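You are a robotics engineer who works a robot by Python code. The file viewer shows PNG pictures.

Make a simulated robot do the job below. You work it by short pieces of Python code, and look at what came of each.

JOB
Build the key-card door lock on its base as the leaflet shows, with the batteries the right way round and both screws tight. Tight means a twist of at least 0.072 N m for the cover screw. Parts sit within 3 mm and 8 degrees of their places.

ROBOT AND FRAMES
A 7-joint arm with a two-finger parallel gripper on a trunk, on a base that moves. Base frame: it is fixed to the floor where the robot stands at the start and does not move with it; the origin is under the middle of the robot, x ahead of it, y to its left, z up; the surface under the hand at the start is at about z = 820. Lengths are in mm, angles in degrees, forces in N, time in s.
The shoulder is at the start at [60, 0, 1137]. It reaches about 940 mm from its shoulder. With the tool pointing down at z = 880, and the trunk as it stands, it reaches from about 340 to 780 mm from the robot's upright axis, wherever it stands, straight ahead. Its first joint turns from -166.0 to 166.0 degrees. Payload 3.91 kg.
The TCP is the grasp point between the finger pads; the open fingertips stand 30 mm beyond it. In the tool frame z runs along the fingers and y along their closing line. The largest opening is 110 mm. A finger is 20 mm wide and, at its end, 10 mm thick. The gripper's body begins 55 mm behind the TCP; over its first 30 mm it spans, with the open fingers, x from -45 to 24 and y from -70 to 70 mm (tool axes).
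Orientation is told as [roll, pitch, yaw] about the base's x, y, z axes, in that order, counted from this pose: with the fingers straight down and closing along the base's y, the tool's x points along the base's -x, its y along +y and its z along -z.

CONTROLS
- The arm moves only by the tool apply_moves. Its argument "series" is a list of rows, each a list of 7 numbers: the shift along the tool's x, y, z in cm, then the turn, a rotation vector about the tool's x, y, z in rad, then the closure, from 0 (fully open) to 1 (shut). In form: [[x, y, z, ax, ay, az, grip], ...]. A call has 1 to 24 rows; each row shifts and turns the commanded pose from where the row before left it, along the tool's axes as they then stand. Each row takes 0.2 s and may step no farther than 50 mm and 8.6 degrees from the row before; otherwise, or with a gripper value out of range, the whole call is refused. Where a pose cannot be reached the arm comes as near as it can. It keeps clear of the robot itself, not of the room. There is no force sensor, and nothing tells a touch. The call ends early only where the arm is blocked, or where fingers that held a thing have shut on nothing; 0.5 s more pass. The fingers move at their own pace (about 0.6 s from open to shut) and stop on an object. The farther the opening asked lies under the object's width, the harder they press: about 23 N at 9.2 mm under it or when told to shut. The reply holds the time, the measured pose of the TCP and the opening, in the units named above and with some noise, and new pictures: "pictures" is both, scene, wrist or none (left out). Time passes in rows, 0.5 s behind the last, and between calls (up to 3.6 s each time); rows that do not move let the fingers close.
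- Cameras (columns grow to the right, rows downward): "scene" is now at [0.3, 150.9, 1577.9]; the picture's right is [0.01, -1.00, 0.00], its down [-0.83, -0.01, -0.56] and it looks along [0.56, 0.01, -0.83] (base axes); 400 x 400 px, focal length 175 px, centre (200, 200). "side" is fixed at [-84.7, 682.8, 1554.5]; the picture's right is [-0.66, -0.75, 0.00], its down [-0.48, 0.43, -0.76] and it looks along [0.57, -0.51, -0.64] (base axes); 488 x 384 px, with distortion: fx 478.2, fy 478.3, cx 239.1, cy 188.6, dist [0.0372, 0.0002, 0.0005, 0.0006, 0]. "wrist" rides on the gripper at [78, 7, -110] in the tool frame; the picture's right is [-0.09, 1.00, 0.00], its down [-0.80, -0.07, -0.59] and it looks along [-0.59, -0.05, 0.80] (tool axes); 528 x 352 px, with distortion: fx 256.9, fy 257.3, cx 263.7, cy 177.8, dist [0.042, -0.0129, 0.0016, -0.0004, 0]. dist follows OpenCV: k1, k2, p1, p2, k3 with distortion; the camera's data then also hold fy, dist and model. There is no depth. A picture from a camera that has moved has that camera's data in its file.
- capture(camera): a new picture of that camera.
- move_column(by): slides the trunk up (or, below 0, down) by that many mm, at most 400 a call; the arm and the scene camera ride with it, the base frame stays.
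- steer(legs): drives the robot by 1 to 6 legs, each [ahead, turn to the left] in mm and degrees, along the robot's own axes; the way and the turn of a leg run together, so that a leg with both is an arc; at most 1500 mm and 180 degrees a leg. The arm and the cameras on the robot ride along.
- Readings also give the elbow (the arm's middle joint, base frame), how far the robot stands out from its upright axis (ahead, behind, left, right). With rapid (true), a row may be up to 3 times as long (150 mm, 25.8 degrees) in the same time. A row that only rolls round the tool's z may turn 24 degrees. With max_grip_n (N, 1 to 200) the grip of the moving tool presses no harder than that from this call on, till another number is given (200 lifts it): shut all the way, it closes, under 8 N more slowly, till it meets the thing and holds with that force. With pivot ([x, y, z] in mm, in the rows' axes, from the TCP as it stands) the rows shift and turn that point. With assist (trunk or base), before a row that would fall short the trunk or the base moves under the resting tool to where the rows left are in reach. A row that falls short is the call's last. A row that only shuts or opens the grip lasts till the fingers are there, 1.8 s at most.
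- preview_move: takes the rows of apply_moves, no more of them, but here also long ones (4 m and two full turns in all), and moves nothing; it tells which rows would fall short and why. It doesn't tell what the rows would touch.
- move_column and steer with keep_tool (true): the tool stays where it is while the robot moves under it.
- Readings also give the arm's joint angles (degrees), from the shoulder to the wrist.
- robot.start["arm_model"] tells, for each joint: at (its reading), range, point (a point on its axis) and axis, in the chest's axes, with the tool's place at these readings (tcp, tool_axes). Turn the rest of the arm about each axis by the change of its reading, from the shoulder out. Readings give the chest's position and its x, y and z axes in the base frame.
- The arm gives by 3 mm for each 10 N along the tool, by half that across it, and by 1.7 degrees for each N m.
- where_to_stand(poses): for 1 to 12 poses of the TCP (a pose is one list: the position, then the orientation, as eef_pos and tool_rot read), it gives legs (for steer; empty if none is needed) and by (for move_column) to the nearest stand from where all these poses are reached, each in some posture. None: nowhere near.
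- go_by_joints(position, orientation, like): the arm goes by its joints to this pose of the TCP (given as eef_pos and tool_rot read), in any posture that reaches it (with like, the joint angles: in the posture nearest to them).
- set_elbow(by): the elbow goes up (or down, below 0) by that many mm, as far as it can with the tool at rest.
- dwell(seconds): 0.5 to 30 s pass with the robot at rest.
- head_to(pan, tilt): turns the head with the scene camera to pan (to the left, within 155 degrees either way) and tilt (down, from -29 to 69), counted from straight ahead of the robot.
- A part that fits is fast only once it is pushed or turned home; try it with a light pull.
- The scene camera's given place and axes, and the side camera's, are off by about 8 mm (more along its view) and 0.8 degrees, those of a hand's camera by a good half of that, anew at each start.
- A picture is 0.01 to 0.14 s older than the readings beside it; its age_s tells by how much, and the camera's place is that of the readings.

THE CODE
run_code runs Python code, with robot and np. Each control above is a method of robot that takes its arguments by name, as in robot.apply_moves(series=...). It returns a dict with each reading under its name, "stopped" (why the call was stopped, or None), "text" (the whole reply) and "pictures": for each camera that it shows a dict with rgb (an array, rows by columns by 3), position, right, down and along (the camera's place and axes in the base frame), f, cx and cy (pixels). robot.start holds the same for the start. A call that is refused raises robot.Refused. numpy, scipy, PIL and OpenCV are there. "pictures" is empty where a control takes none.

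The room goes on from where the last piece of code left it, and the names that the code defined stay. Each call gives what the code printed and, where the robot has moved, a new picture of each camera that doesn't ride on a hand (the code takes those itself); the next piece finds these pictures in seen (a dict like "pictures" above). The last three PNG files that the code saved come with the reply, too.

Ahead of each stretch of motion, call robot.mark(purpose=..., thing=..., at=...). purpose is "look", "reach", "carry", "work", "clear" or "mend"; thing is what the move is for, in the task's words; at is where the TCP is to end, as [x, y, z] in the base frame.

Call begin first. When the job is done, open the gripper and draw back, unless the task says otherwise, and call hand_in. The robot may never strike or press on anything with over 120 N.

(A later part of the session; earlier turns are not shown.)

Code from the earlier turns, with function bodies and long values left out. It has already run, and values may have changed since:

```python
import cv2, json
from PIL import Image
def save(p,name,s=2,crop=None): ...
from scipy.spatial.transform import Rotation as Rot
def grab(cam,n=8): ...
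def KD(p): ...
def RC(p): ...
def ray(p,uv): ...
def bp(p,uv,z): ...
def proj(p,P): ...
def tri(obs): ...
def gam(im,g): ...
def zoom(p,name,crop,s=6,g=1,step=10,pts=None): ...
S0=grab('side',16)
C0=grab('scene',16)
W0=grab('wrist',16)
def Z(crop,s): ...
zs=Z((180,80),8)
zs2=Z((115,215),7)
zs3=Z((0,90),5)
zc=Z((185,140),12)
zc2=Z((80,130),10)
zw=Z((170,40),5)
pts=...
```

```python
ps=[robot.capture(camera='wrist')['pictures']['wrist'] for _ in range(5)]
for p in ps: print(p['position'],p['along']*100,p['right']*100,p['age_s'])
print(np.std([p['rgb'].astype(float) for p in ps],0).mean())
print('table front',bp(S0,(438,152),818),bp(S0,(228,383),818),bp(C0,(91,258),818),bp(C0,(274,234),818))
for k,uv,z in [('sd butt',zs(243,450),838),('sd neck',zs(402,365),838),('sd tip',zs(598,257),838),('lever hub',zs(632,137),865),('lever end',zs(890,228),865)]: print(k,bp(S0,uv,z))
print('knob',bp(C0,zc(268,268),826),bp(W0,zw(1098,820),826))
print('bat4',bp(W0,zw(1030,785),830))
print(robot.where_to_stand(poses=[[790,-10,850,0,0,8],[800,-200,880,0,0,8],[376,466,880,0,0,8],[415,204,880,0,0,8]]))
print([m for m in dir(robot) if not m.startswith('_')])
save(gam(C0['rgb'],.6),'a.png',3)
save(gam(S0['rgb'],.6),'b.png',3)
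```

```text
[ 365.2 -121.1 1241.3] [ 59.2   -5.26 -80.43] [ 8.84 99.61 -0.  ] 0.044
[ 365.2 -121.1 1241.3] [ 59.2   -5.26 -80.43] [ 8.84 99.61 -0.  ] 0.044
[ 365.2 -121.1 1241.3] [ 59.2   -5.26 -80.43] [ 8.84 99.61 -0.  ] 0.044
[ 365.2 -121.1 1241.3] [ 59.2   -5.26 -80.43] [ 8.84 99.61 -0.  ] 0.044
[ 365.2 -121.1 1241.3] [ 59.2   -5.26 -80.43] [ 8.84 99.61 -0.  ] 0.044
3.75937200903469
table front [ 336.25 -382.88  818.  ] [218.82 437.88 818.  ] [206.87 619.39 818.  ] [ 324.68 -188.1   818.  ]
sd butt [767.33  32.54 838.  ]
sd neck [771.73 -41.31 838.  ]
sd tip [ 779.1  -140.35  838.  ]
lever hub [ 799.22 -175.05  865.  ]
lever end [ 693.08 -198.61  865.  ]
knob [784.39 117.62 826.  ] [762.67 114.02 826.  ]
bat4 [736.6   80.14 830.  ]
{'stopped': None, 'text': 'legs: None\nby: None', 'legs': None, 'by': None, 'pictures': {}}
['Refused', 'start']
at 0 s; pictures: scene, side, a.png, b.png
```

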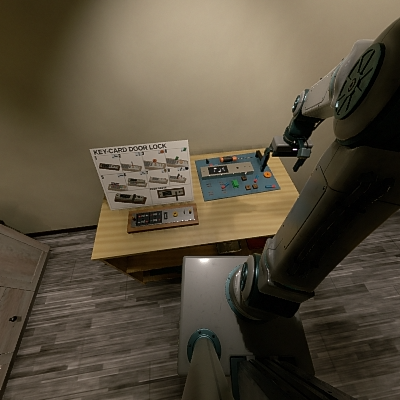

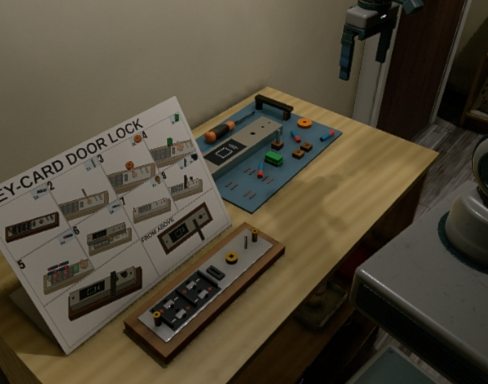

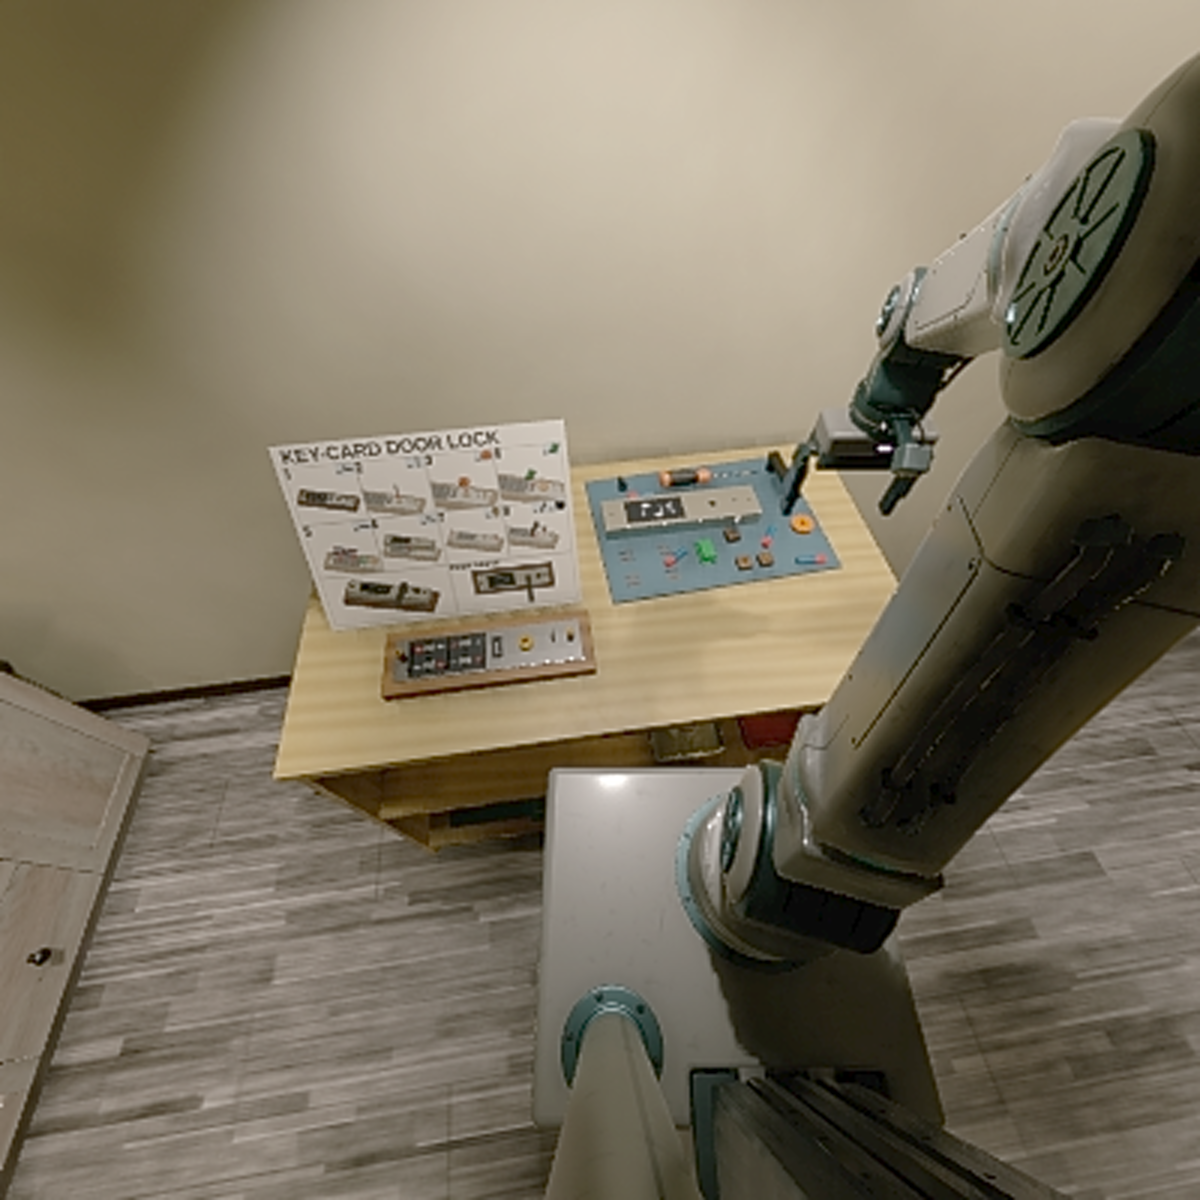

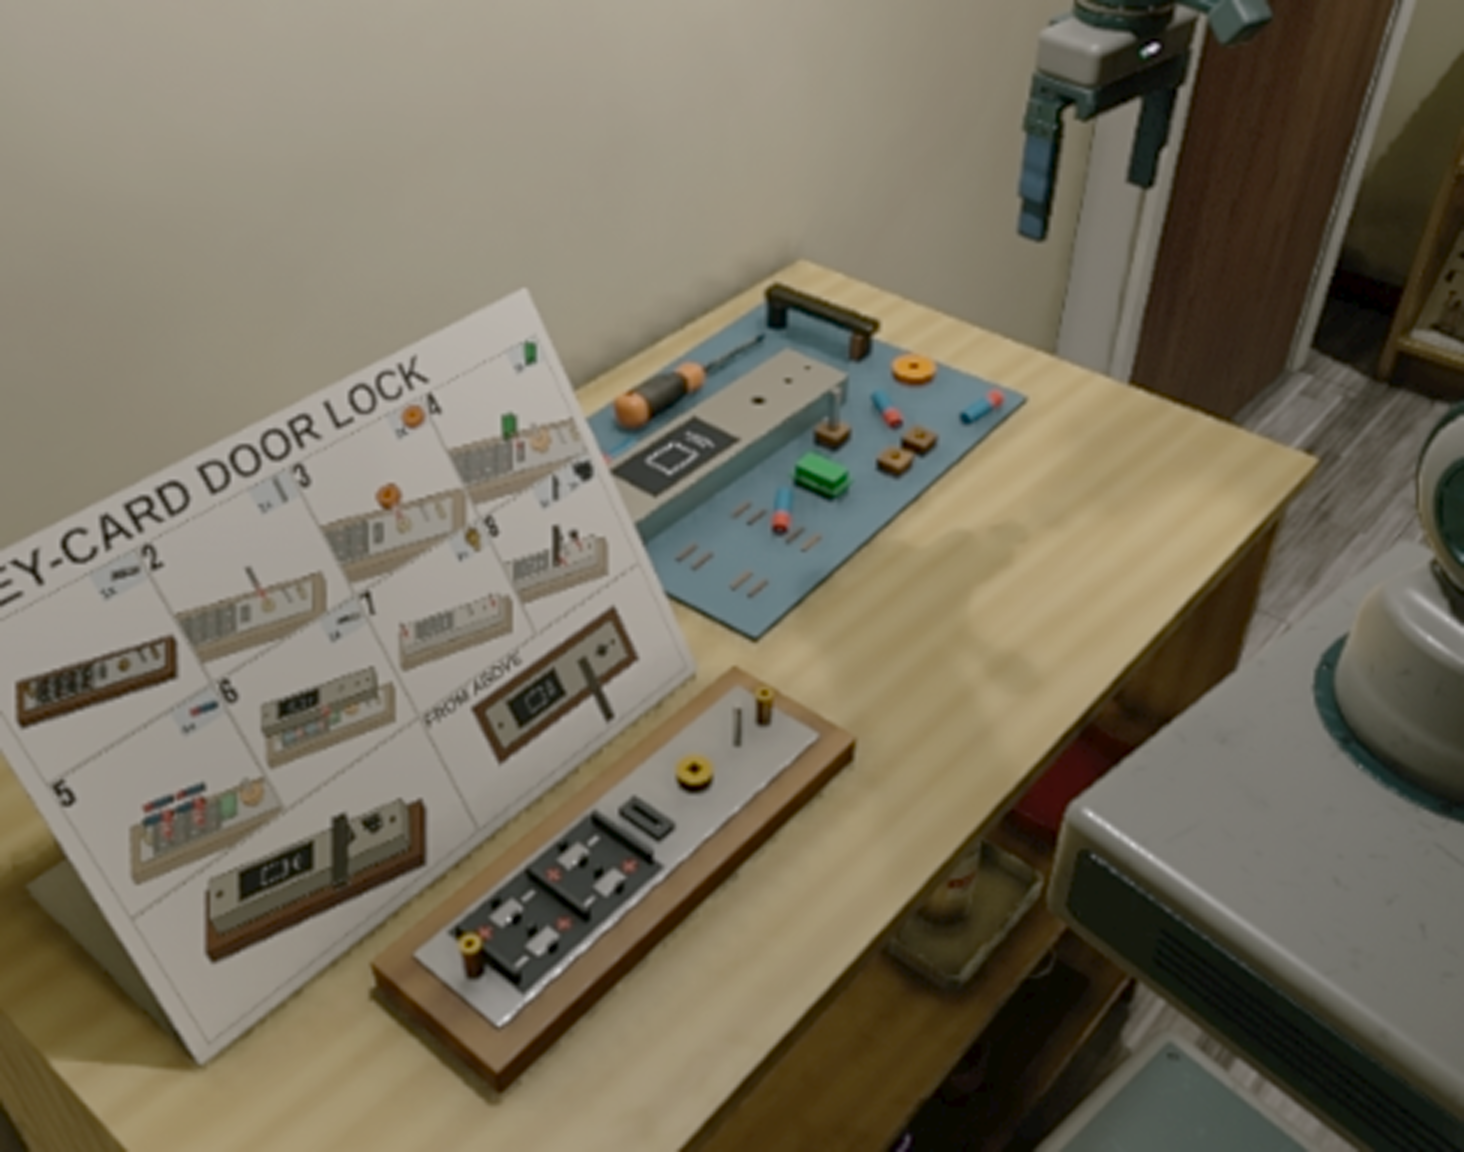

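```python
from scipy.spatial.transform import Slerp
from scipy.optimize import least_squares
R0=np.diag([-1.,1,-1])
def RT(rpy): return Rot.from_euler('xyz',rpy,degrees=True).as_matrix()@R0
def rpy(R): return Rot.from_matrix(R@R0).as_euler('xyz',degrees=True)
def Rz(a): return Rot.from_euler('z',a,degrees=True).as_matrix()
AM=robot.start['arm_model']
def fk(q,chest=(0,0.2,1136.9),full=False):
    R=np.eye(3);t=np.zeros(3);P=[]
    for i in range(7):
        p=np.array(AM['point'][i]);a=np.array(AM['axis'][i]);a=a/np.linalg.norm(a)
        P.append(R@p+t+chest)
        Ri=Rot.from_rotvec(a*np.radians(q[i]-AM['at'][i])).as_matrix()
        t=t+R@(p-Ri@p);R=R@Ri
    o=(R@AM['tcp']+t+chest, R@np.array(AM['tool_axes']).T)
    return o+(np.array(P),) if full else o
def ik(p,R,q0,chest=(0,0.2,1136.9)):
    rg=np.array(AM['range'])
    def f(q):
        a,b=fk(q,chest); return np.r_[a-p,Rot.from_matrix(b@R.T).as_rotvec()*300,(q-q0)*.005]
    s=least_squares(f,np.clip(q0,rg[:,0]+1,rg[:,1]-1),bounds=(rg[:,0],rg[:,1])); return s.x,np.linalg.norm(s.fun[:6])
class St: pass
st=St(); st.p=np.array([443.0,-126.4,1132.3]); st.R=RT([0,0,0]); st.g=0.; st.last=robot.start; st.log=[]
def G(o): return float(np.clip(1-o/110.,0,1))
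def row(p0,Ra,p1,Rb,g): return [*map(float,Ra.T@(p1-p0)/10),*map(float,Rot.from_matrix(Ra.T@Rb).as_rotvec()),float(g)]
def prev(*poses):
    rows=[];p,R=st.p,st.R
    for q,o in poses:
        q=np.array(q,float);Q=o if np.ndim(o)==2 else RT(o); rows.append(row(p,R,q,Q,st.g));p,R=q,Q
    return robot.preview_move(series=rows)['text']
q0=np.array(AM['at'])
for nm,p,o in [('sd',[772,-5,860],[0,0,98]),('lever hub',[795,-180,885],[0,0,8]),('lever mid',[750,-187,885],[0,0,8]),('lever hub lean',[795,-180,885],[0,-12,8]),('knob',[765,115,860],[0,0,8]),('bat4',[737,70,855],[0,0,98]),('postL',[376,466,900],[0,0,8])]:
    print(nm,ik(np.array(p),RT(o),q0),prev((p,o)))
```

```text
sd (array([  3.54,  78.12,  10.17,  37.41, -10.99,  65.06, -94.75]), np.float64(0.0027373509418493944)) every row is in reach
lever hub (array([ 12.49,  88.07, -13.02,  11.85,  13.25,  78.22, -23.19]), np.float64(20.179397823548126)) would fall short: row 1 (row 1: the arm is stretched; short by 28.0 mm and 1.0 degrees; no clear posture reaches the last pose from here; it does with the base 100.0 mm ahead and 0.0 to the left; it does with the tool turned by [4.0, -30.0, 0.0] degrees about the base axes; with assist the robot looks for a place from which the rows are in reach)
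lever mid (array([ 14.87,  76.12,  -0.98,  36.81,   1.03,  67.07, -23.51]), np.float64(0.0026135674994888563)) every row is in reach
lever hub lean (array([ 15.5 ,  77.45,   1.63,  34.76,   3.74,  56.81, -25.04]), np.float64(0.0027056573935871926)) every row is in reach
knob (array([-9.67, 78.62, -1.4 , 35.76,  1.51, 65.63,  0.77]), np.float64(0.002757220802691091)) every row is in reach
bat4 (array([ -0.07,  71.28,  13.38,  53.94, -15.29,  56.23, -84.92]), np.float64(0.0014141895866981262)) every row is in reach
postL (array([-58.57,  49.75,  -3.93,  91.51,   4.77,  38.9 ,  44.31]), np.float64(0.0007925346385300682)) every row is in reach
at 0 s; pictures: scene, side
```

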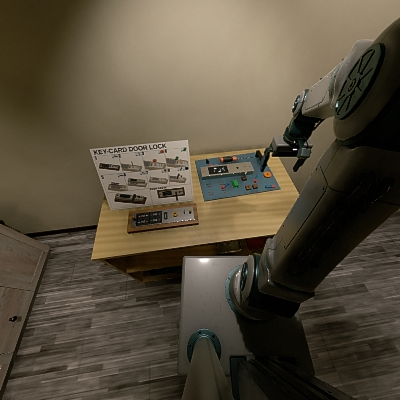

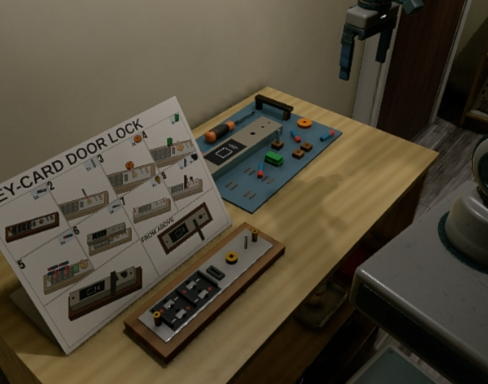

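```python
import pickle
def send(rows,**kw):
    r=None
    for i in range(0,len(rows),24):
        r=robot.apply_moves(series=rows[i:i+24],**kw)
        if r['stopped']: print('STOPPED',r['stopped']); break
    st.last=r; return r
def plan(wps,v=40,w=8.0,ease=True):
    # wps: (pos, rot|None, opening|None[, mm per row]); corners are rounded a little
    p,R,g=st.p.copy(),st.R.copy(),st.g; T=[0];Ps=[p];Rs=[R];Gs=[g]
    for wp in wps:
        q=np.array(wp[0],float); o=wp[1] if len(wp)>1 else None
        Q=R if o is None else (np.array(o) if np.ndim(o)==2 else RT(o))
        h=g if len(wp)<3 or wp[2] is None else G(wp[2]); vv=wp[3] if len(wp)>3 else v
        d=max(np.linalg.norm(q-p)/vv,np.degrees(Rot.from_matrix(R.T@Q).magnitude())/w,1e-3)
        T.append(T[-1]+d);Ps.append(q);Rs.append(Q);Gs.append(h);p,R,g=q,Q,h
    T=np.array(T);Ps=np.array(Ps);sl=Slerp(T,Rot.from_matrix(Rs)); out=[]
    for k in range(1,len(T)):
        L=T[k]-T[k-1]; a=ease and k==1 and L>2; b=ease and k==len(T)-1 and L>2
        n=int(np.ceil(L+.5*a+.5*b-1e-9)); n=max(n,1); wt=np.ones(n)
        if a: wt[0]=.5
        if b: wt[-1]=.5
        for s in np.cumsum(wt)/wt.sum():
            out.append((Ps[k-1]+(Ps[k]-Ps[k-1])*s,sl(min(T[k-1]+L*s,T[-1])).as_matrix(),Gs[k]))
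    return out
def run(poses,quiet=False,**kw):
    rows=[];p,R=st.p,st.R
    for q,Q,g in poses: rows.append(row(p,R,q,Q,g));p,R=q,Q
    r=send(rows,**kw); st.p,st.R,st.g=poses[-1][0].copy(),poses[-1][1].copy(),poses[-1][2]
    rep(r,quiet); return r
def rep(r,quiet=False):
    e=np.array(r['eef_pos'])-st.p; er=np.degrees(Rot.from_matrix(RT(r['tool_rot'])@st.R.T).as_rotvec())
    f=fk(r['joint angles'],r['chest position'])
    st.log.append(dict(p=st.p.copy(),R=st.R.copy(),r={k:v for k,v in r.items() if k!='pictures'}))
    if not quiet: print('t',r['time_s'],'cmd',st.p,rpy(st.R),'err',e,er,'fkerr',f[0]-st.p,'open',r['opening'],'q',r['joint angles'],'chest',r['chest position'])
def go(*wps,v=40,w=8.0,quiet=False,**kw): return run(plan(wps,v,w),quiet,**kw)
def grip(o,**kw): return run([(st.p,st.R,G(o))],**kw)
V={}
def shot(name,n=10):
    p=grab('wrist',n); r=st.last
    p.update(cp=st.p.copy(),cR=st.R.copy(),ep=np.array(r['eef_pos']),eR=RT(r['tool_rot']),op=r['opening'],q=np.array(r['joint angles']),chest=np.array(r['chest position']),gpos=np.array(p['position']),gR=RC(p))
    V[name]=p; return p
shot('w0',16)
robot.mark(purpose='reach',thing='spindle',at=[630,-85,890])
go(([555,-85,1025],[0,0,8],76))
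p=shot('w1',16); save(gam(p['rgb'],.8),'a.png',3)
for p in V.values(): print((p['gpos']-p['ep'])@p['eR'],(p['gpos']-p['cp'])@p['cR'])
```

```text
t 1.7 cmd [ 555.  -85. 1025.] [0. 0. 8.] err [ 0.  -0.9  0.1] [-0.01  0.1  -0.2 ] fkerr [ 0.18 -0.68 -0.31] open 76.1 q [9.9, 30.4, 0.1, 103.6, -0.1, 46.1, -17.5] chest [0.1, 0.2, 1136.9]
[  78.6    5.8 -108.1] [  77.8    5.3 -109. ]
[  76.35    7.71 -109.47] [  76.26    7.08 -109.7 ]
at 2 s; pictures: scene, side, a.png
```

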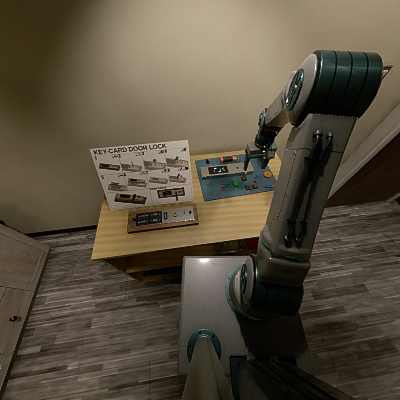

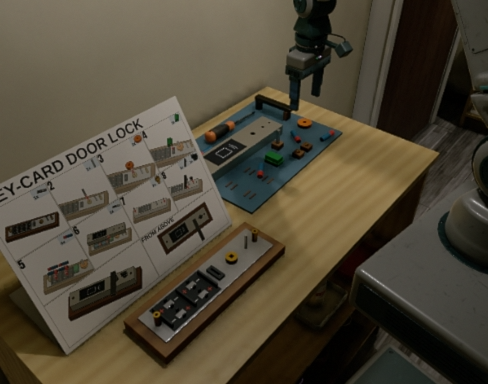

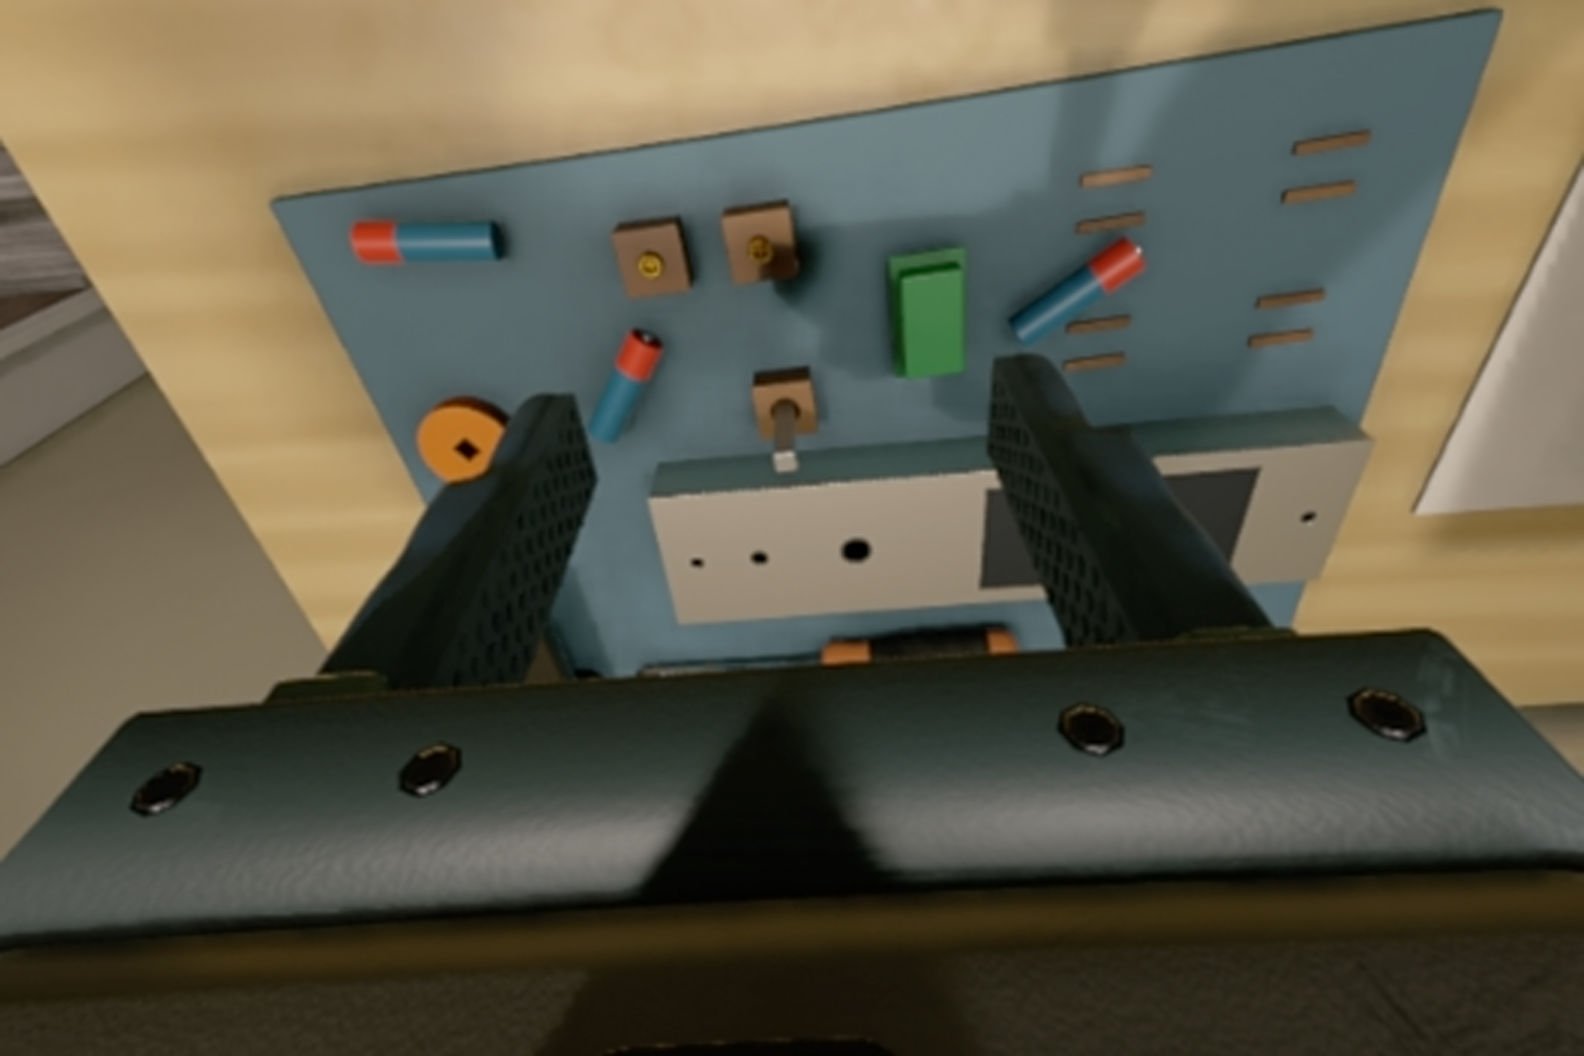

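```python
z3=Z((0,0),3)
print(tri([(V['w0'],zw(642,673)),(V['w1'],z3(786,462))]))
go(([612,-88,940],[0,0,8],40))
p=shot('w2',16); save(gam(p['rgb'],.8),'a.png',3)
print((p['gpos']-p['ep'])@p['eR'],(p['gpos']-p['cp'])@p['cR'])
```

```text
(array([644.48, -83.24, 858.34]), [array([-0.2,  0.1]), array([ 0.2, -0.2])])
t 3.0 cmd [612. -88. 940.] [0. 0. 8.] err [0.2 0.8 0.3] [-0.03  0.2  -0.2 ] fkerr [ 0.    0.15 -0.46] open 39.9 q [9.1, 45.2, 0.1, 92.5, -0.2, 42.5, -16.6] chest [0.0, 0.2, 1136.9]
[  78.21    5.82 -109.83] [  77.5     6.85 -110.4 ]
at 3 s; pictures: scene, side, a.png
```

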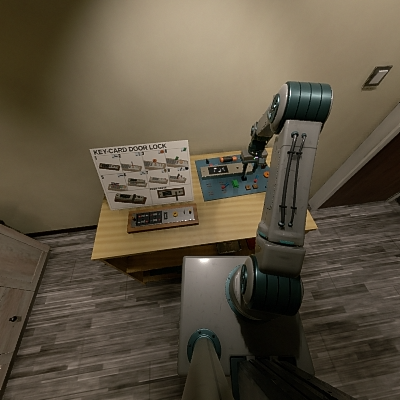

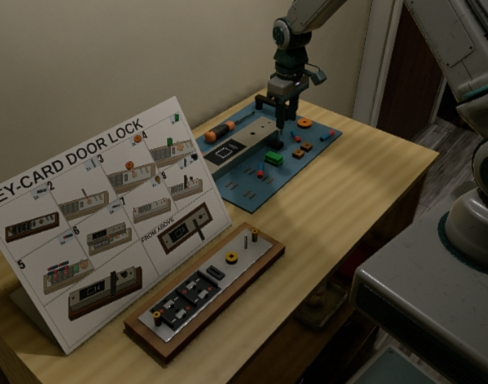

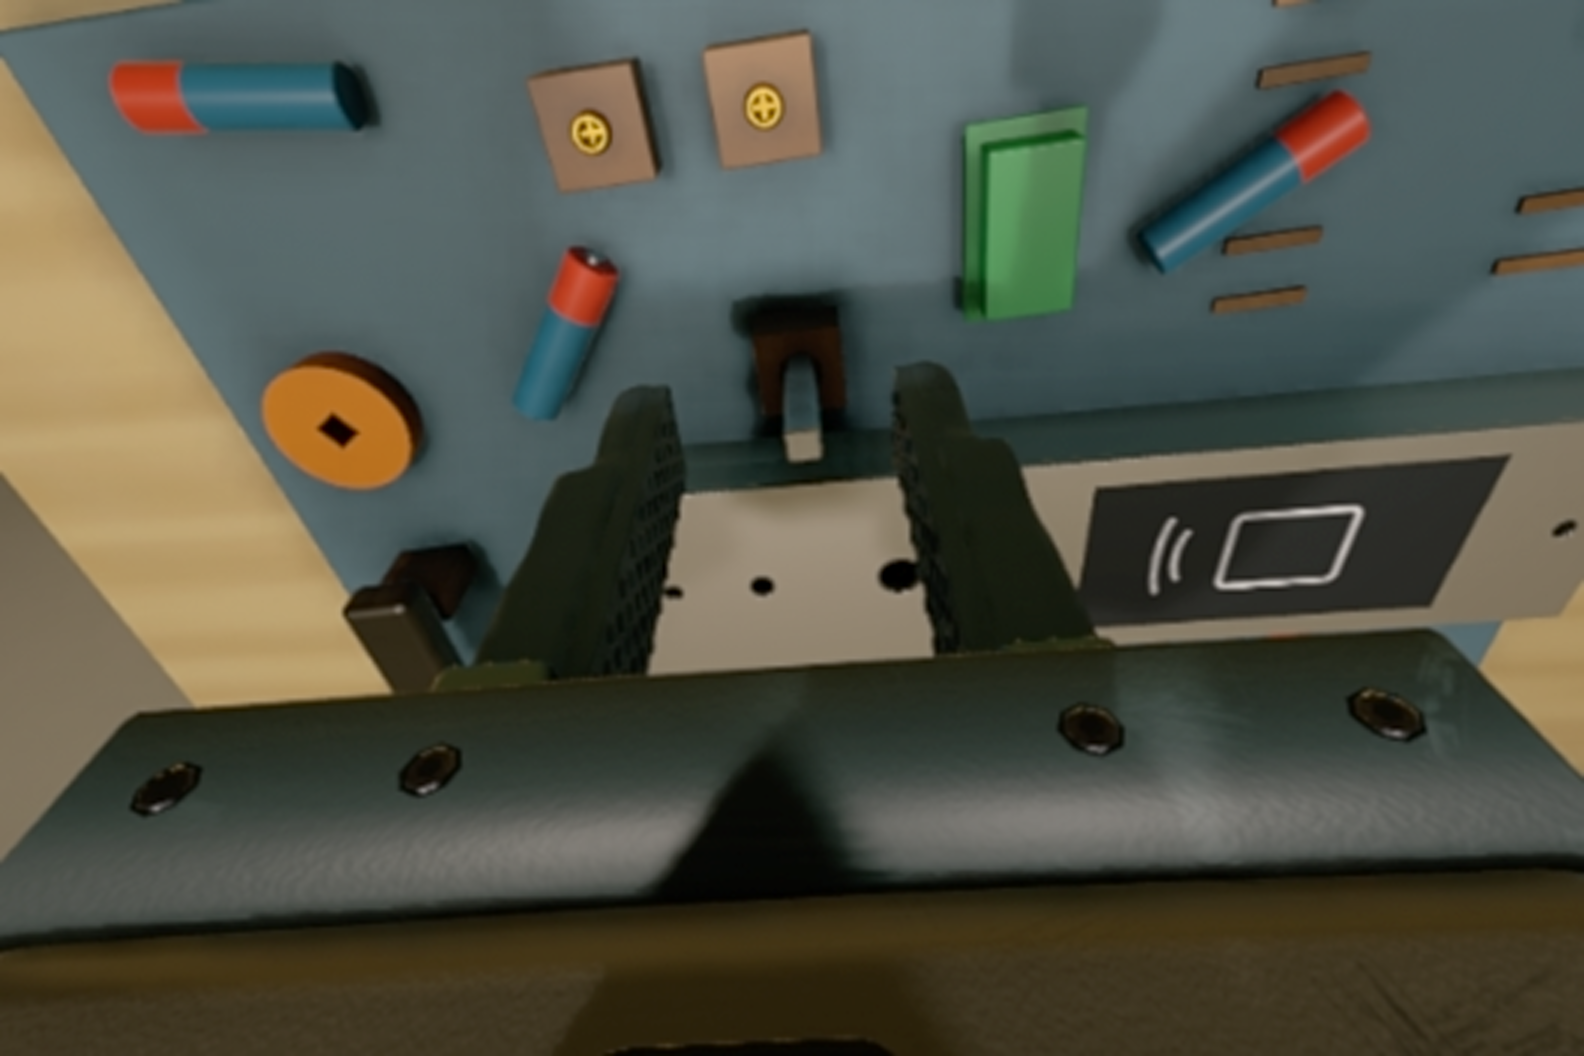

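```python
def tile(items,name,s=10,half=20,g=.6,cols=3,marks=None):
    T=[]
    for it in items:
        p,(u,v)=it[0],it[1]; u=int(round(u));v=int(round(v))
        im=cv2.copyMakeBorder(gam(p['rgb'],g),half,half,half,half,0)[v:v+2*half,u:u+2*half]
        im=cv2.resize(im,None,fx=s,fy=s,interpolation=cv2.INTER_CUBIC).copy(); u0,v0=u-half,v-half
        for a in range(-(-u0//5)*5,u0+2*half,5):
            x=int((a-u0+.5)*s); cv2.line(im,(x,0),(x,7),(255,255,0),1); 
            if a%10==0: cv2.putText(im,str(a),(x-12,19),0,.4,(255,255,0),1)
        for a in range(-(-v0//5)*5,v0+2*half,5):
            y=int((a-v0+.5)*s); cv2.line(im,(0,y),(7,y),(255,255,0),1)
            if a%10==0: cv2.putText(im,str(a),(9,y+4),0,.4,(255,255,0),1)
        f=lambda q:(int((q[0]-u0+.5)*s),int((q[1]-v0+.5)*s))
        if len(it)>2 and it[2] is not None:
            for q in it[2]: cv2.drawMarker(im,f(q),(255,0,255),0,7,1)
        if len(it)>3:
            for L in it[3]: cv2.polylines(im,[np.array([f(q) for q in L])],False,(0,255,255),1,cv2.LINE_AA)
        T.append(im)
    while len(T)%cols: T.append(T[0]*0)
    Image.fromarray(np.vstack([np.hstack(T[i:i+cols]) for i in range(0,len(T),cols)])).save(name)
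camT=np.array([77.7,6.7,-109.8]); camR=Rot.from_matrix([ (p['gR']@p['cR']) for p in V.values()]).mean().as_matrix(); print(camR*100)
camT0,camR0=camT.copy(),camR.copy()
def toolcam(p):
    d=dict(p); d['position']=camT; d['right'],d['down'],d['along']=camR; return d
its=[]
for sg in(-1,1):
  for k in('w0','w1','w2'):
    p=V[k]; P=[[10,sg*p['op']/2,30],[-10,sg*p['op']/2,30],[10,sg*(p['op']/2+10),30]]; uv=proj(toolcam(p),P); its.append((p,uv[:2].mean(0),uv)); print(k,uv.ravel())
tile(its,'a.png',8,30,.5)
```

```text
[[ -9.07  99.59  -0.04]
 [-80.16  -7.33 -59.33]
 [-59.09  -5.35  80.49]]
w0 [171.64 137.76 181.05 165.33 155.3  139.06]
w1 [199.67 135.51 207.08 163.33 183.26 136.83]
w2 [229.51 133.08 234.79 161.2  213.   134.43]
w0 [357.33 122.23 353.27 151.97 375.11 120.67]
w1 [327.42 124.83 325.6  154.13 344.84 123.32]
w2 [296.36 127.5  296.83 156.38 313.45 126.03]
at 3 s; pictures: a.png
```

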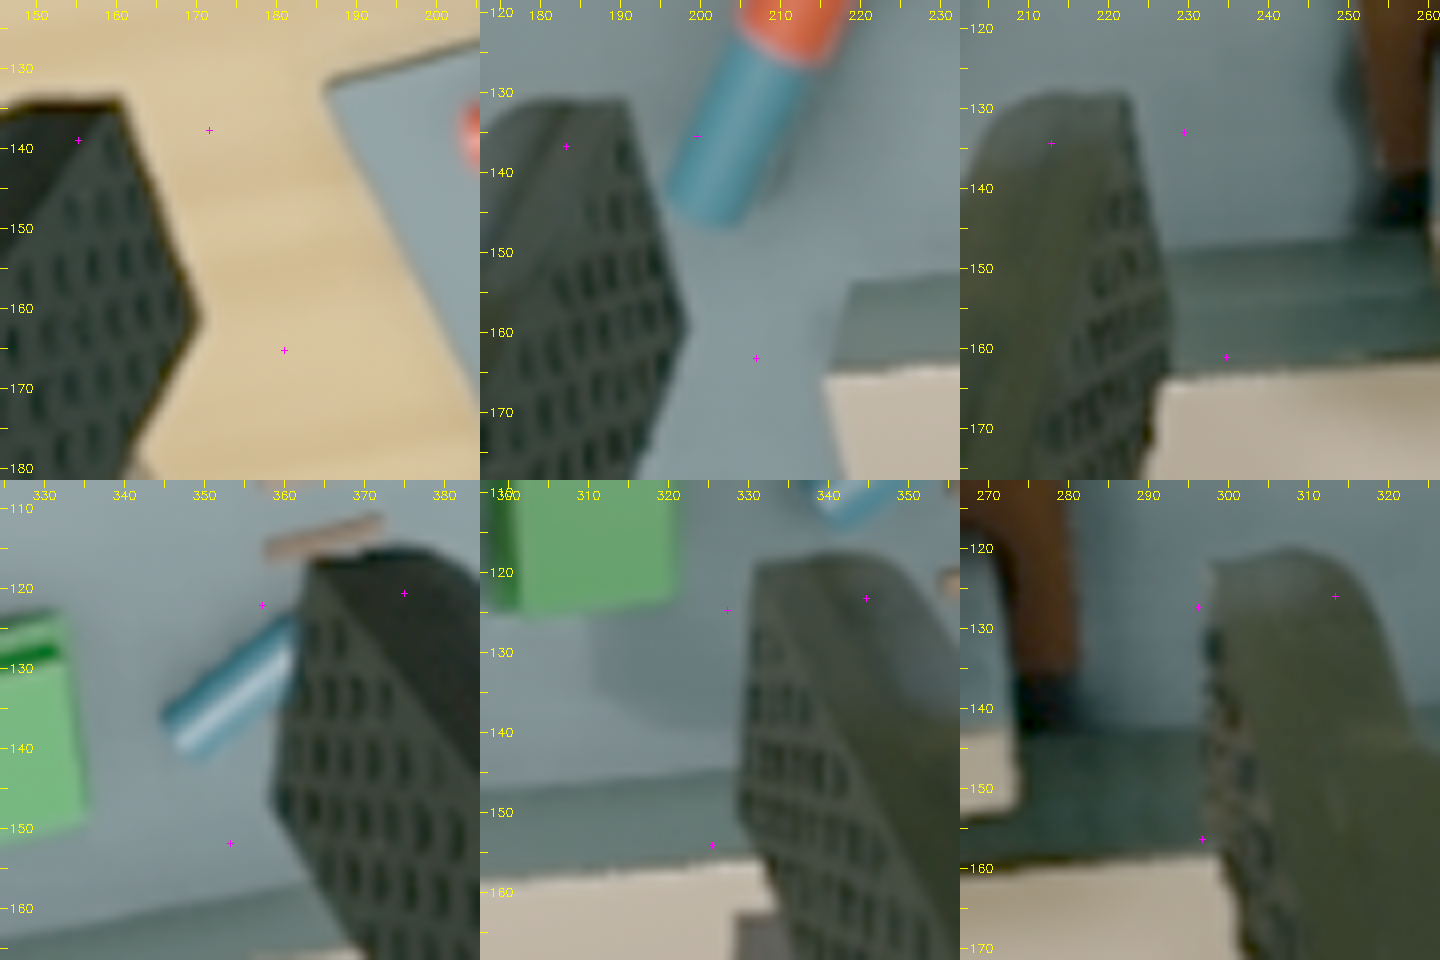

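```python
def blob(p,uv,r=5,sign=-1,ch=None):
    im=p['rgb'].astype(float); g=im.mean(2) if ch is None else im@np.array(ch,float); u,v=uv
    for _ in range(4):
        yy,xx=np.mgrid[int(v)-r-2:int(v)+r+3,int(u)-r-2:int(u)+r+3]; d=np.hypot(xx-u,yy-v); w=g[yy,xx]*sign
        bg=np.median(w[(d>r-1)&(d<r+1)]); w=w-bg; w=np.clip(w-.25*w[d<r].max(),0,.45*w[d<r].max())*(d<r)
        u,v=(w*xx).sum()/w.sum(),(w*yy).sum()/w.sum()
    return (u,v)
def corner(p,uv,r=4):
    g=cv2.cvtColor(p['rgb'],cv2.COLOR_RGB2GRAY); c=cv2.cornerSubPix(g,np.float32([[uv]]),(r,r),(-1,-1),(3,30,.01))[0,0]
    return tuple(c) if np.linalg.norm(c-uv)<1.5 else uv
OB={}
def add(n,k,uv,s=.4): OB.setdefault(n,{})[k]=(np.array(uv,float),s)
for n,r,sg,ch,L in [('disc',7,-1,None,[zw(278,689),z3(466,449),z3(338,430)]),('covBig',7,-1,None,[zw(726,754),z3(856,550),None]),('covMid',6,-1,None,[zw(615,775),z3(759,557),z3(762,586)]),('covS',5,-1,None,[zw(543,788),z3(697,562),None]),('covL',6,-1,None,[None,z3(1308,517),z3(1563,528)]),
   ('scrR',8,1,(0,1,-1),[zw(478,483),z3(651,265),z3(590,133)]),('scrL',8,1,(0,1,-1),[zw(592,454),None,z3(764,106)])]:
    for k,uv in zip(('w0','w1','w2'),L):
        if uv is not None:
            rr=r if not(n=='covL' and k=='w2') else 5
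            try: q=blob(V[k],uv,rr+(2 if n=='disc' and k=='w2' else 0)-(3 if 'scr' in n and k=='w0' else 0),sg,ch)
            except Exception: q=uv
            print(n,k,np.array(q)-uv); add(n,k,q,.25)
for n,L in {'matNR':[zw(82,466),z3(271,204),None],'matNL':[zw(1378,116),z3(1502,12),None],'spTop':[zw(642,673),z3(786,461),z3(804,446)],
 'covC1':[zw(486,723),z3(649,497),None],'covC2':[zw(525,860),z3(679,624),None],'pan1':[zw(873,673),z3(986,490),z3(1096,488)],'pan2':[zw(879,783),z3(979,588),None],'pan3':[None,z3(1261,468),z3(1511,455)],
 'bR1':[zw(453,516),z3(629,299),z3(559,192)],'bL1':[zw(567,489),z3(735,286),z3(724,170)],'bL2':[zw(634,472),None,z3(821,153)],'gr1':[zw(830,549),z3(963,372),z3(1073,309)],'gr2':[zw(814,416),z3(966,248),z3(1088,107)],'gr3':[zw(734,436),z3(889,258),z3(965,125)]}.items():
    for k,uv in zip(('w0','w1','w2'),L):
        if uv is not None: add(n,k,uv,.5)
FT=[(110.0,[(160.7,133.3),(170.8,161.5),(363.0,116.2),(358.2,147.5)]),(76.0,[(190.8,130.7),(198.7,159.5),(330.8,119.0),(328.6,150.0)]),(40.0,[(222.7,128.2),(228.2,157.0),(297.7,121.9),(297.2,152.5)])]
PT={}; cal=St(); cal.f=1.
def mkcam(p,P,R,T=None,C=None,f=None):
    T=camT if T is None else T; C=camR if C is None else C; f=cal.f if f is None else f
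    d=dict(p); d['position']=P+R@T; d['right'],d['down'],d['along']=C@R.T; d['f']=256.9*f; d['fy']=257.3*f; return d
def prior(p):
    if p.get('contact'):
        f=fk(p['q'],p['chest']); return .6*f[0]+.4*p['ep'],Rot.from_matrix([f[1],p['eR']]).mean().as_matrix()
    f=fk(p['q'],p['chest']); return .45*f[0]+.25*p['ep']+.3*p['cp'],Rot.from_matrix([f[1],f[1],p['eR'],p['cR']]).mean().as_matrix()
def BA(fs=.004,verbose=True):
    global camT,camR
    ks=sorted({k for n in OB for k in OB[n] if len(OB[n])>1}); ns=[n for n in OB if len(OB[n])>1]
    pr={k:prior(V[k]) for k in ks}
    X0=np.array([tri([(mkcam(V[k],*pr[k]),o[0]) for k,o in OB[n].items()])[0] for n in ns])
    idx={k:[i for i,n in enumerate(ns) if k in OB[n]] for k in ks}
    uv={k:np.array([OB[ns[i]][k][0] for i in idx[k]]) for k in ks}; sg={k:np.array([OB[ns[i]][k][1] for i in idx[k]])[:,None] for k in ks}
    def un(x):
        return camT0+x[:3]@camR0,Rot.from_rotvec(np.radians(x[3:6])).as_matrix()@camR0,1+x[6]/100,x[7:10],x[10:10+6*len(ks)].reshape(-1,6),X0+x[10+6*len(ks):].reshape(-1,3)
    def F(x):
        T,C,f,ft,D,X=un(x); r=[x[:3]/[4,4,9],x[3:6]/.45,[x[6]/100/fs],ft/[.4,.4,.5],(D/[.3,.3,.3,.07,.07,.07]).ravel()]
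        c=mkcam(V['w0'],np.zeros(3),np.eye(3),T,C,f)
        for o,q in FT:
            P=[[a*(10+ft[0]),b*(o/2+ft[1]),30+ft[2]] for b in(-1,1) for a in(1,-1)]; r.append(((proj(c,P)-q)/np.array([[.4,.4],[.4,1],[.4,.4],[.4,1]])).ravel())
        for k,d in zip(ks,D):
            c=mkcam(V[k],pr[k][0]+d[:3],Rot.from_rotvec(np.radians(d[3:])).as_matrix()@pr[k][1],T,C,f); r.append(((proj(c,X[idx[k]])-uv[k])/sg[k]).ravel())
        return np.concatenate(r)
    s=least_squares(F,np.zeros(10+6*len(ks)+X0.size),loss='soft_l1',f_scale=2); T,C,f,ft,D,X=un(s.x); sd=np.sqrt(np.diag(np.linalg.inv(s.jac.T@s.jac)))
    camT,camR,cal.f=T,C,f
    print('rms',np.sqrt(np.mean(s.fun**2)),'camT',T,'x',s.x[:10],'sd',sd[:10])
    for k in V: V[k]['P'],V[k]['R']=prior(V[k])
    for k,d in zip(ks,D): V[k]['P'],V[k]['R']=pr[k][0]+d[:3],Rot.from_rotvec(np.radians(d[3:])).as_matrix()@pr[k][1]; verbose and print(k,d,V[k]['P']-V[k]['cp'])
    for k in V: V[k].update(mkcam(V[k],V[k]['P'],V[k]['R']))
    for i,n in enumerate(ns):
        PT[n]=X[i]; verbose and print(n,X[i],'sd',sd[10+6*len(ks)+3*i:][:3],'res',max(np.linalg.norm(proj(V[k],X[i])-o[0]) for k,o in OB[n].items()).round(2))
    return s
s=BA(); c=mkcam(V['w0'],np.zeros(3),np.eye(3))
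for o,q in FT: print((proj(c,[[a*10,b*o/2,30] for b in(-1,1) for a in(1,-1)])-q).ravel())
```

```text
disc w0 [0.04 0.16]
disc w1 [0.35 0.24]
disc w2 [-0.01  0.23]
covBig w0 [0.1  0.25]
covBig w1 [0.07 0.25]
covMid w0 [-0.    0.03]
covMid w1 [0.19 0.36]
covMid w2 [0.14 0.08]
covS w0 [0.06 0.05]
covS w1 [0.13 0.3 ]
covL w1 [0.11 0.03]
covL w2 [0.47 0.14]
scrR w0 [0.02 0.34]
scrR w1 [-0.26  0.58]
scrR w2 [-0.03  0.04]
scrL w0 [0.03 0.01]
scrL w2 [0.01 0.2 ]
rms 0.347469171990973 camT [  70.69    7.31 -100.67] x [ 1.24  0.16 11.46  0.39 -0.17  0.04  0.05 -0.45  0.6  -0.02] sd [0.39 0.49 0.98 0.14 0.13 0.12 0.39 0.14 0.19 0.5 ]
w0 [ 0.04 -0.01  0.   -0.    0.   -0.01] [0.34 0.04 0.42]
w1 [-0.01  0.04  0.06  0.01 -0.01  0.01] [ 0.08 -0.49 -0.05]
w2 [-0.03 -0.03 -0.06 -0.    0.   -0.  ] [ 0.02  0.23 -0.2 ]
disc [ 659.92 -217.83  837.65] sd [1.11 1.06 1.81] res 0.09
covBig [691.91 -49.04 856.74] sd [7.49 1.55 9.48] res 0.01
covMid [695.79 -91.6  859.54] sd [4.65 0.46 5.6 ] res 0.04
covS [ 701.02 -119.14  858.07] sd [4.28 0.71 5.22] res 0.06
covL [666.09 141.17 854.79] sd [1.35 1.97 2.06] res 0.03
scrR [ 575.64 -133.83  845.27] sd [0.62 0.52 1.72] res 0.07
scrL [568.68 -94.81 843.22] sd [0.59 0.41 1.88] res 0.14
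matNR [ 567.12 -271.82  825.51] sd [1.3  2.03 3.41] res 0.29
matNL [490.57 138.12 825.62] sd [0.84 2.03 2.89] res 0.1
spTop [636.84 -82.39 874.81] sd [4.05 0.54 6.78] res 0.39
covC1 [ 666.72 -138.42  858.21] sd [5.09 1.28 7.17] res 0.22
covC2 [ 737.85 -128.59  858.71] sd [9.42 1.35 9.86] res 0.07
pan1 [657.4    1.88 856.75] sd [2.47 1.7  3.82] res 0.28
pan2 [713.29  10.36 853.84] sd [21.02  8.69 24.44] res 0.16
pan3 [642.65 111.22 855.08] sd [1.51 2.41 2.64] res 0.09
bR1 [ 589.52 -143.61  840.61] sd [0.96 0.81 2.76] res 0.25
bL1 [ 582.68 -103.96  840.32] sd [0.94 0.51 3.  ] res 0.15
bL2 [577.8  -81.21 840.98] sd [0.89 0.52 3.22] res 0.11
gr1 [609.52 -14.97 847.94] sd [1.34 1.16 3.16] res 0.15
gr2 [566.69 -19.43 834.44] sd [0.73 0.88 2.54] res 0.72
gr3 [571.78 -46.93 833.17] sd [0.8  0.69 2.78] res 0.34
[ 0.53 -1.03  1.38  0.79 -1.05 -0.62 -1.16  0.55]
[ 0.65 -0.81  1.35  0.67 -1.11 -0.61 -1.19  0.37]
[ 0.9  -0.9   1.51  0.91 -1.5  -0.63 -0.59  0.26]
at 3 s; pictures: none, as the robot has not moved
```

```python
S0g=dict(S0); S0g['position']=np.array([-84.7,682.8,1554.5]); S0gR=RC(S0)
def sidecam(d,p=None):
    c=dict(S0 if p is None else p); c['position']=S0g['position']+d[:3]@S0gR; c['right'],c['down'],c['along']=Rot.from_rotvec(np.radians(d[3:])).as_matrix()@S0gR; return c
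cal.sd=np.zeros(6)
for n,uv in {'disc':blob(S0,zs(997,335),4),'covBig':blob(S0,zs(582,428),5),'covMid':blob(S0,zs(661,375),4),'covS':blob(S0,zs(713,341),3),'scrR':zs(1014,517),'scrL':zs(947,572),'matNR':zs(1298,422),'matNL':zs(577,1064),'spTop':zs(789,401),'covC1':zs(822,357),'covC2':zs(661,287),'pan1':zs(535,533),'pan2':zs(411,468),'pan3':zs(308,688)}.items(): add(n,'S',uv,.4)
def view(k): return sidecam(cal.sd) if k=='S' else V[k]
def BA(fs=.003,verbose=True):
    global camT,camR
    ns=[n for n in OB if len(OB[n])>1]; ks=sorted({k for n in ns for k in OB[n]})
    pr={k:prior(V[k]) for k in ks if k!='S'}
    def cam(k,d,*a): return sidecam(d) if k=='S' else mkcam(V[k],pr[k][0]+d[:3],Rot.from_rotvec(np.radians(d[3:])).as_matrix()@pr[k][1],*a)
    X0=np.array([tri([(cam(k,cal.sd if k=='S' else np.zeros(6)),o[0]) for k,o in OB[n].items()])[0] for n in ns])
    idx={k:[i for i,n in enumerate(ns) if k in OB[n]] for k in ks}
    uv={k:np.array([OB[ns[i]][k][0] for i in idx[k]]) for k in ks}; sg={k:np.array([OB[ns[i]][k][1] for i in idx[k]])[:,None] for k in ks}
    SD=np.array([[6,6,18,.6,.6,.6] if k=='S' else [.3,.3,.3,.07,.07,.07] for k in ks])
    def un(x):
        return camT0+x[:3]@camR0,Rot.from_rotvec(np.radians(x[3:6])).as_matrix()@camR0,1+x[6]/100,x[7:10],x[10:10+6*len(ks)].reshape(-1,6),X0+x[10+6*len(ks):].reshape(-1,3)
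    def F(x):
        T,C,f,ft,D,X=un(x); r=[x[:3]/[4,4,10],x[3:6]/.45,[x[6]/100/fs],ft/[.6,.6,.5],(D/SD).ravel()]
        c=mkcam(V['w0'],np.zeros(3),np.eye(3),T,C,f)
        for o,q in FT:
            P=[[a*(10+ft[0]),b*(o/2+ft[1]),30+ft[2]] for b in(-1,1) for a in(1,-1)]; r.append(((proj(c,P)-q)/np.array([[.4,.4],[.4,1],[.4,.4],[.4,1]])).ravel())
        for k,d in zip(ks,D): r.append(((proj(cam(k,d,T,C,f),X[idx[k]])-uv[k])/sg[k]).ravel())
        return np.concatenate(r)
    x0=np.zeros(10+6*len(ks)+X0.size); x0[:10]=getattr(cal,'x',np.zeros(10)); x0[10:16]=cal.sd
    s=least_squares(F,x0,loss='soft_l1',f_scale=2); T,C,f,ft,D,X=un(s.x); sd=np.sqrt(np.diag(np.linalg.inv(s.jac.T@s.jac)))
    camT,camR,cal.f,cal.x=T,C,f,s.x[:10]
    print('rms',np.sqrt(np.mean(s.fun**2)),'camT',T,'x',s.x[:10],'sd',sd[:10])
    for k in V: V[k]['P'],V[k]['R']=prior(V[k])
    for k,d in zip(ks,D):
        if k=='S': cal.sd=d; print('S',d); continue
        V[k]['P'],V[k]['R']=pr[k][0]+d[:3],Rot.from_rotvec(np.radians(d[3:])).as_matrix()@pr[k][1]; verbose and print(k,d,V[k]['P']-V[k]['cp'])
    for k in V: V[k].update(mkcam(V[k],V[k]['P'],V[k]['R']))
    for i,n in enumerate(ns):
        PT[n]=X[i]
        if verbose is True or (verbose and n in verbose): print(n,X[i],'sd',sd[10+6*len(ks)+3*i:][:3],'res',max(np.linalg.norm(proj(view(k),X[i])-o[0]) for k,o in OB[n].items()).round(2))
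s=BA()
def shot(name,n=12,contact=False):
    p=grab('wrist',n); r=st.last
    p.update(cp=st.p.copy(),cR=st.R.copy(),ep=np.array(r['eef_pos']),eR=RT(r['tool_rot']),op=r['opening'],q=np.array(r['joint angles']),chest=np.array(r['chest position']),gpos=np.array(p['position']),gR=RC(p),contact=contact)
    p['P'],p['R']=prior(p); p.update(mkcam(p,p['P'],p['R'])); V[name]=p; return p
def side(n=12): return sidecam(cal.sd,grab('side',n))
def ortho(p,c,z,half=25,s=10,yaw=8,g=.7):
    # top view: up = local +x, left = local +y ; grid 5mm
    hx,hy=(half,half) if np.isscalar(half) else half
    a=(hx-(np.arange(int(2*hx*s))+.5)/s); b=(hy-(np.arange(int(2*hy*s))+.5)/s); A,B=np.meshgrid(a,b,indexing='ij')
    P=np.stack([A,B,A*0],-1).reshape(-1,3)@Rz(yaw).T+[c[0],c[1],z]; uv=proj(p,P).reshape(len(a),len(b),2).astype(np.float32)
    im=cv2.remap(gam(p['rgb'],g),uv[...,0],uv[...,1],cv2.INTER_CUBIC); stp=5 if s>=7 else 10 if s>=4 else 20
    for x in range(-int(hx//stp)*stp,int(hx)+1,stp):
        for y in range(-int(hy//stp)*stp,int(hy)+1,stp):
            cv2.drawMarker(im,(int((hy-y)*s),int((hx-x)*s)),(255,0,255) if x or y else (0,255,0),0,3 if x or y else 11,1)
        cv2.putText(im,str(x),(0,int((hx-x)*s)+4),0,.35,(255,255,0),1)
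    for y in range(-int(hy//stp)*stp,int(hy)+1,stp): cv2.putText(im,str(y),(int((hy-y)*s)-8,10),0,.35,(255,255,0),1)
    return im
def sheet(T,name,cols=3):
    T=list(T)
    while len(T)%cols: T.append(T[0]*0)
    Image.fromarray(np.vstack([np.hstack(T[i:i+cols]) for i in range(0,len(T),cols)])).save(name)
sheet([ortho(view(k),PT['spTop'],z,20,12,g=.5) for z in(PT['spTop'][2],840) for k in('w1','w2','S')],'a.png')
```

```text
rms 0.36555318656687347 camT [  70.8     7.28 -100.74] x [ 1.2   0.12 11.34  0.42 -0.18  0.05  0.03 -0.46  0.65 -0.01] sd [0.37 0.48 0.91 0.14 0.13 0.11 0.29 0.14 0.2  0.5 ]
S [-3.09 -1.87  2.25 -0.26 -0.09  0.19]
w0 [ 0.02 -0.03 -0.01 -0.01  0.01 -0.02] [0.31 0.02 0.41]
w1 [ 0.    0.04  0.04  0.   -0.01  0.02] [ 0.09 -0.5  -0.07]
w2 [-0.03 -0.01 -0.04  0.01 -0.01  0.01] [ 0.03  0.26 -0.17]
disc [ 659.96 -217.77  837.83] sd [1.05 0.95 1.68] res 0.17
covBig [691.67 -49.06 857.22] sd [1.49 0.56 1.95] res 0.06
covMid [697.97 -91.54 857.13] sd [1.61 0.46 2.  ] res 0.09
covS [ 701.86 -119.18  857.28] sd [1.68 0.58 2.08] res 0.08
covL [665.81 140.94 855.31] sd [1.25 1.75 1.88] res 0.02
scrR [ 575.8  -133.93  844.73] sd [0.61 0.48 1.55] res 0.42
scrL [568.65 -94.78 843.52] sd [0.58 0.4  1.55] res 0.16
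matNR [ 567.45 -272.29  824.74] sd [1.09 1.57 2.48] res 0.29
matNL [490.47 137.93 825.91] sd [0.76 1.22 1.73] res 0.16
spTop [632.02 -82.74 882.84] sd [1.14 0.42 1.86] res 0.51
covC1 [ 667.31 -138.37  858.14] sd [1.74 0.81 2.34] res 0.55
covC2 [ 737.89 -128.58  858.75] sd [2.17 0.86 2.3 ] res 0.15
pan1 [657.75   2.19 856.4 ] sd [1.1  0.76 1.69] res 0.25
pan2 [710.29   9.15 857.65] sd [1.62 0.86 1.96] res 0.16
pan3 [641.59 109.52 857.1 ] sd [0.95 1.26 1.56] res 0.35
bR1 [ 589.55 -143.59  840.72] sd [0.96 0.78 2.71] res 0.24
bL1 [ 582.66 -103.93  840.52] sd [0.94 0.5  2.95] res 0.14
bL2 [577.77 -81.19 841.19] sd [0.89 0.52 3.17] res 0.1
gr1 [609.4  -15.02 848.34] sd [1.33 1.14 3.1 ] res 0.14
gr2 [566.64 -19.46 834.75] sd [0.73 0.86 2.47] res 0.72
gr3 [571.74 -46.93 833.46] sd [0.8  0.68 2.73] res 0.34
at 3 s; pictures: a.png
```

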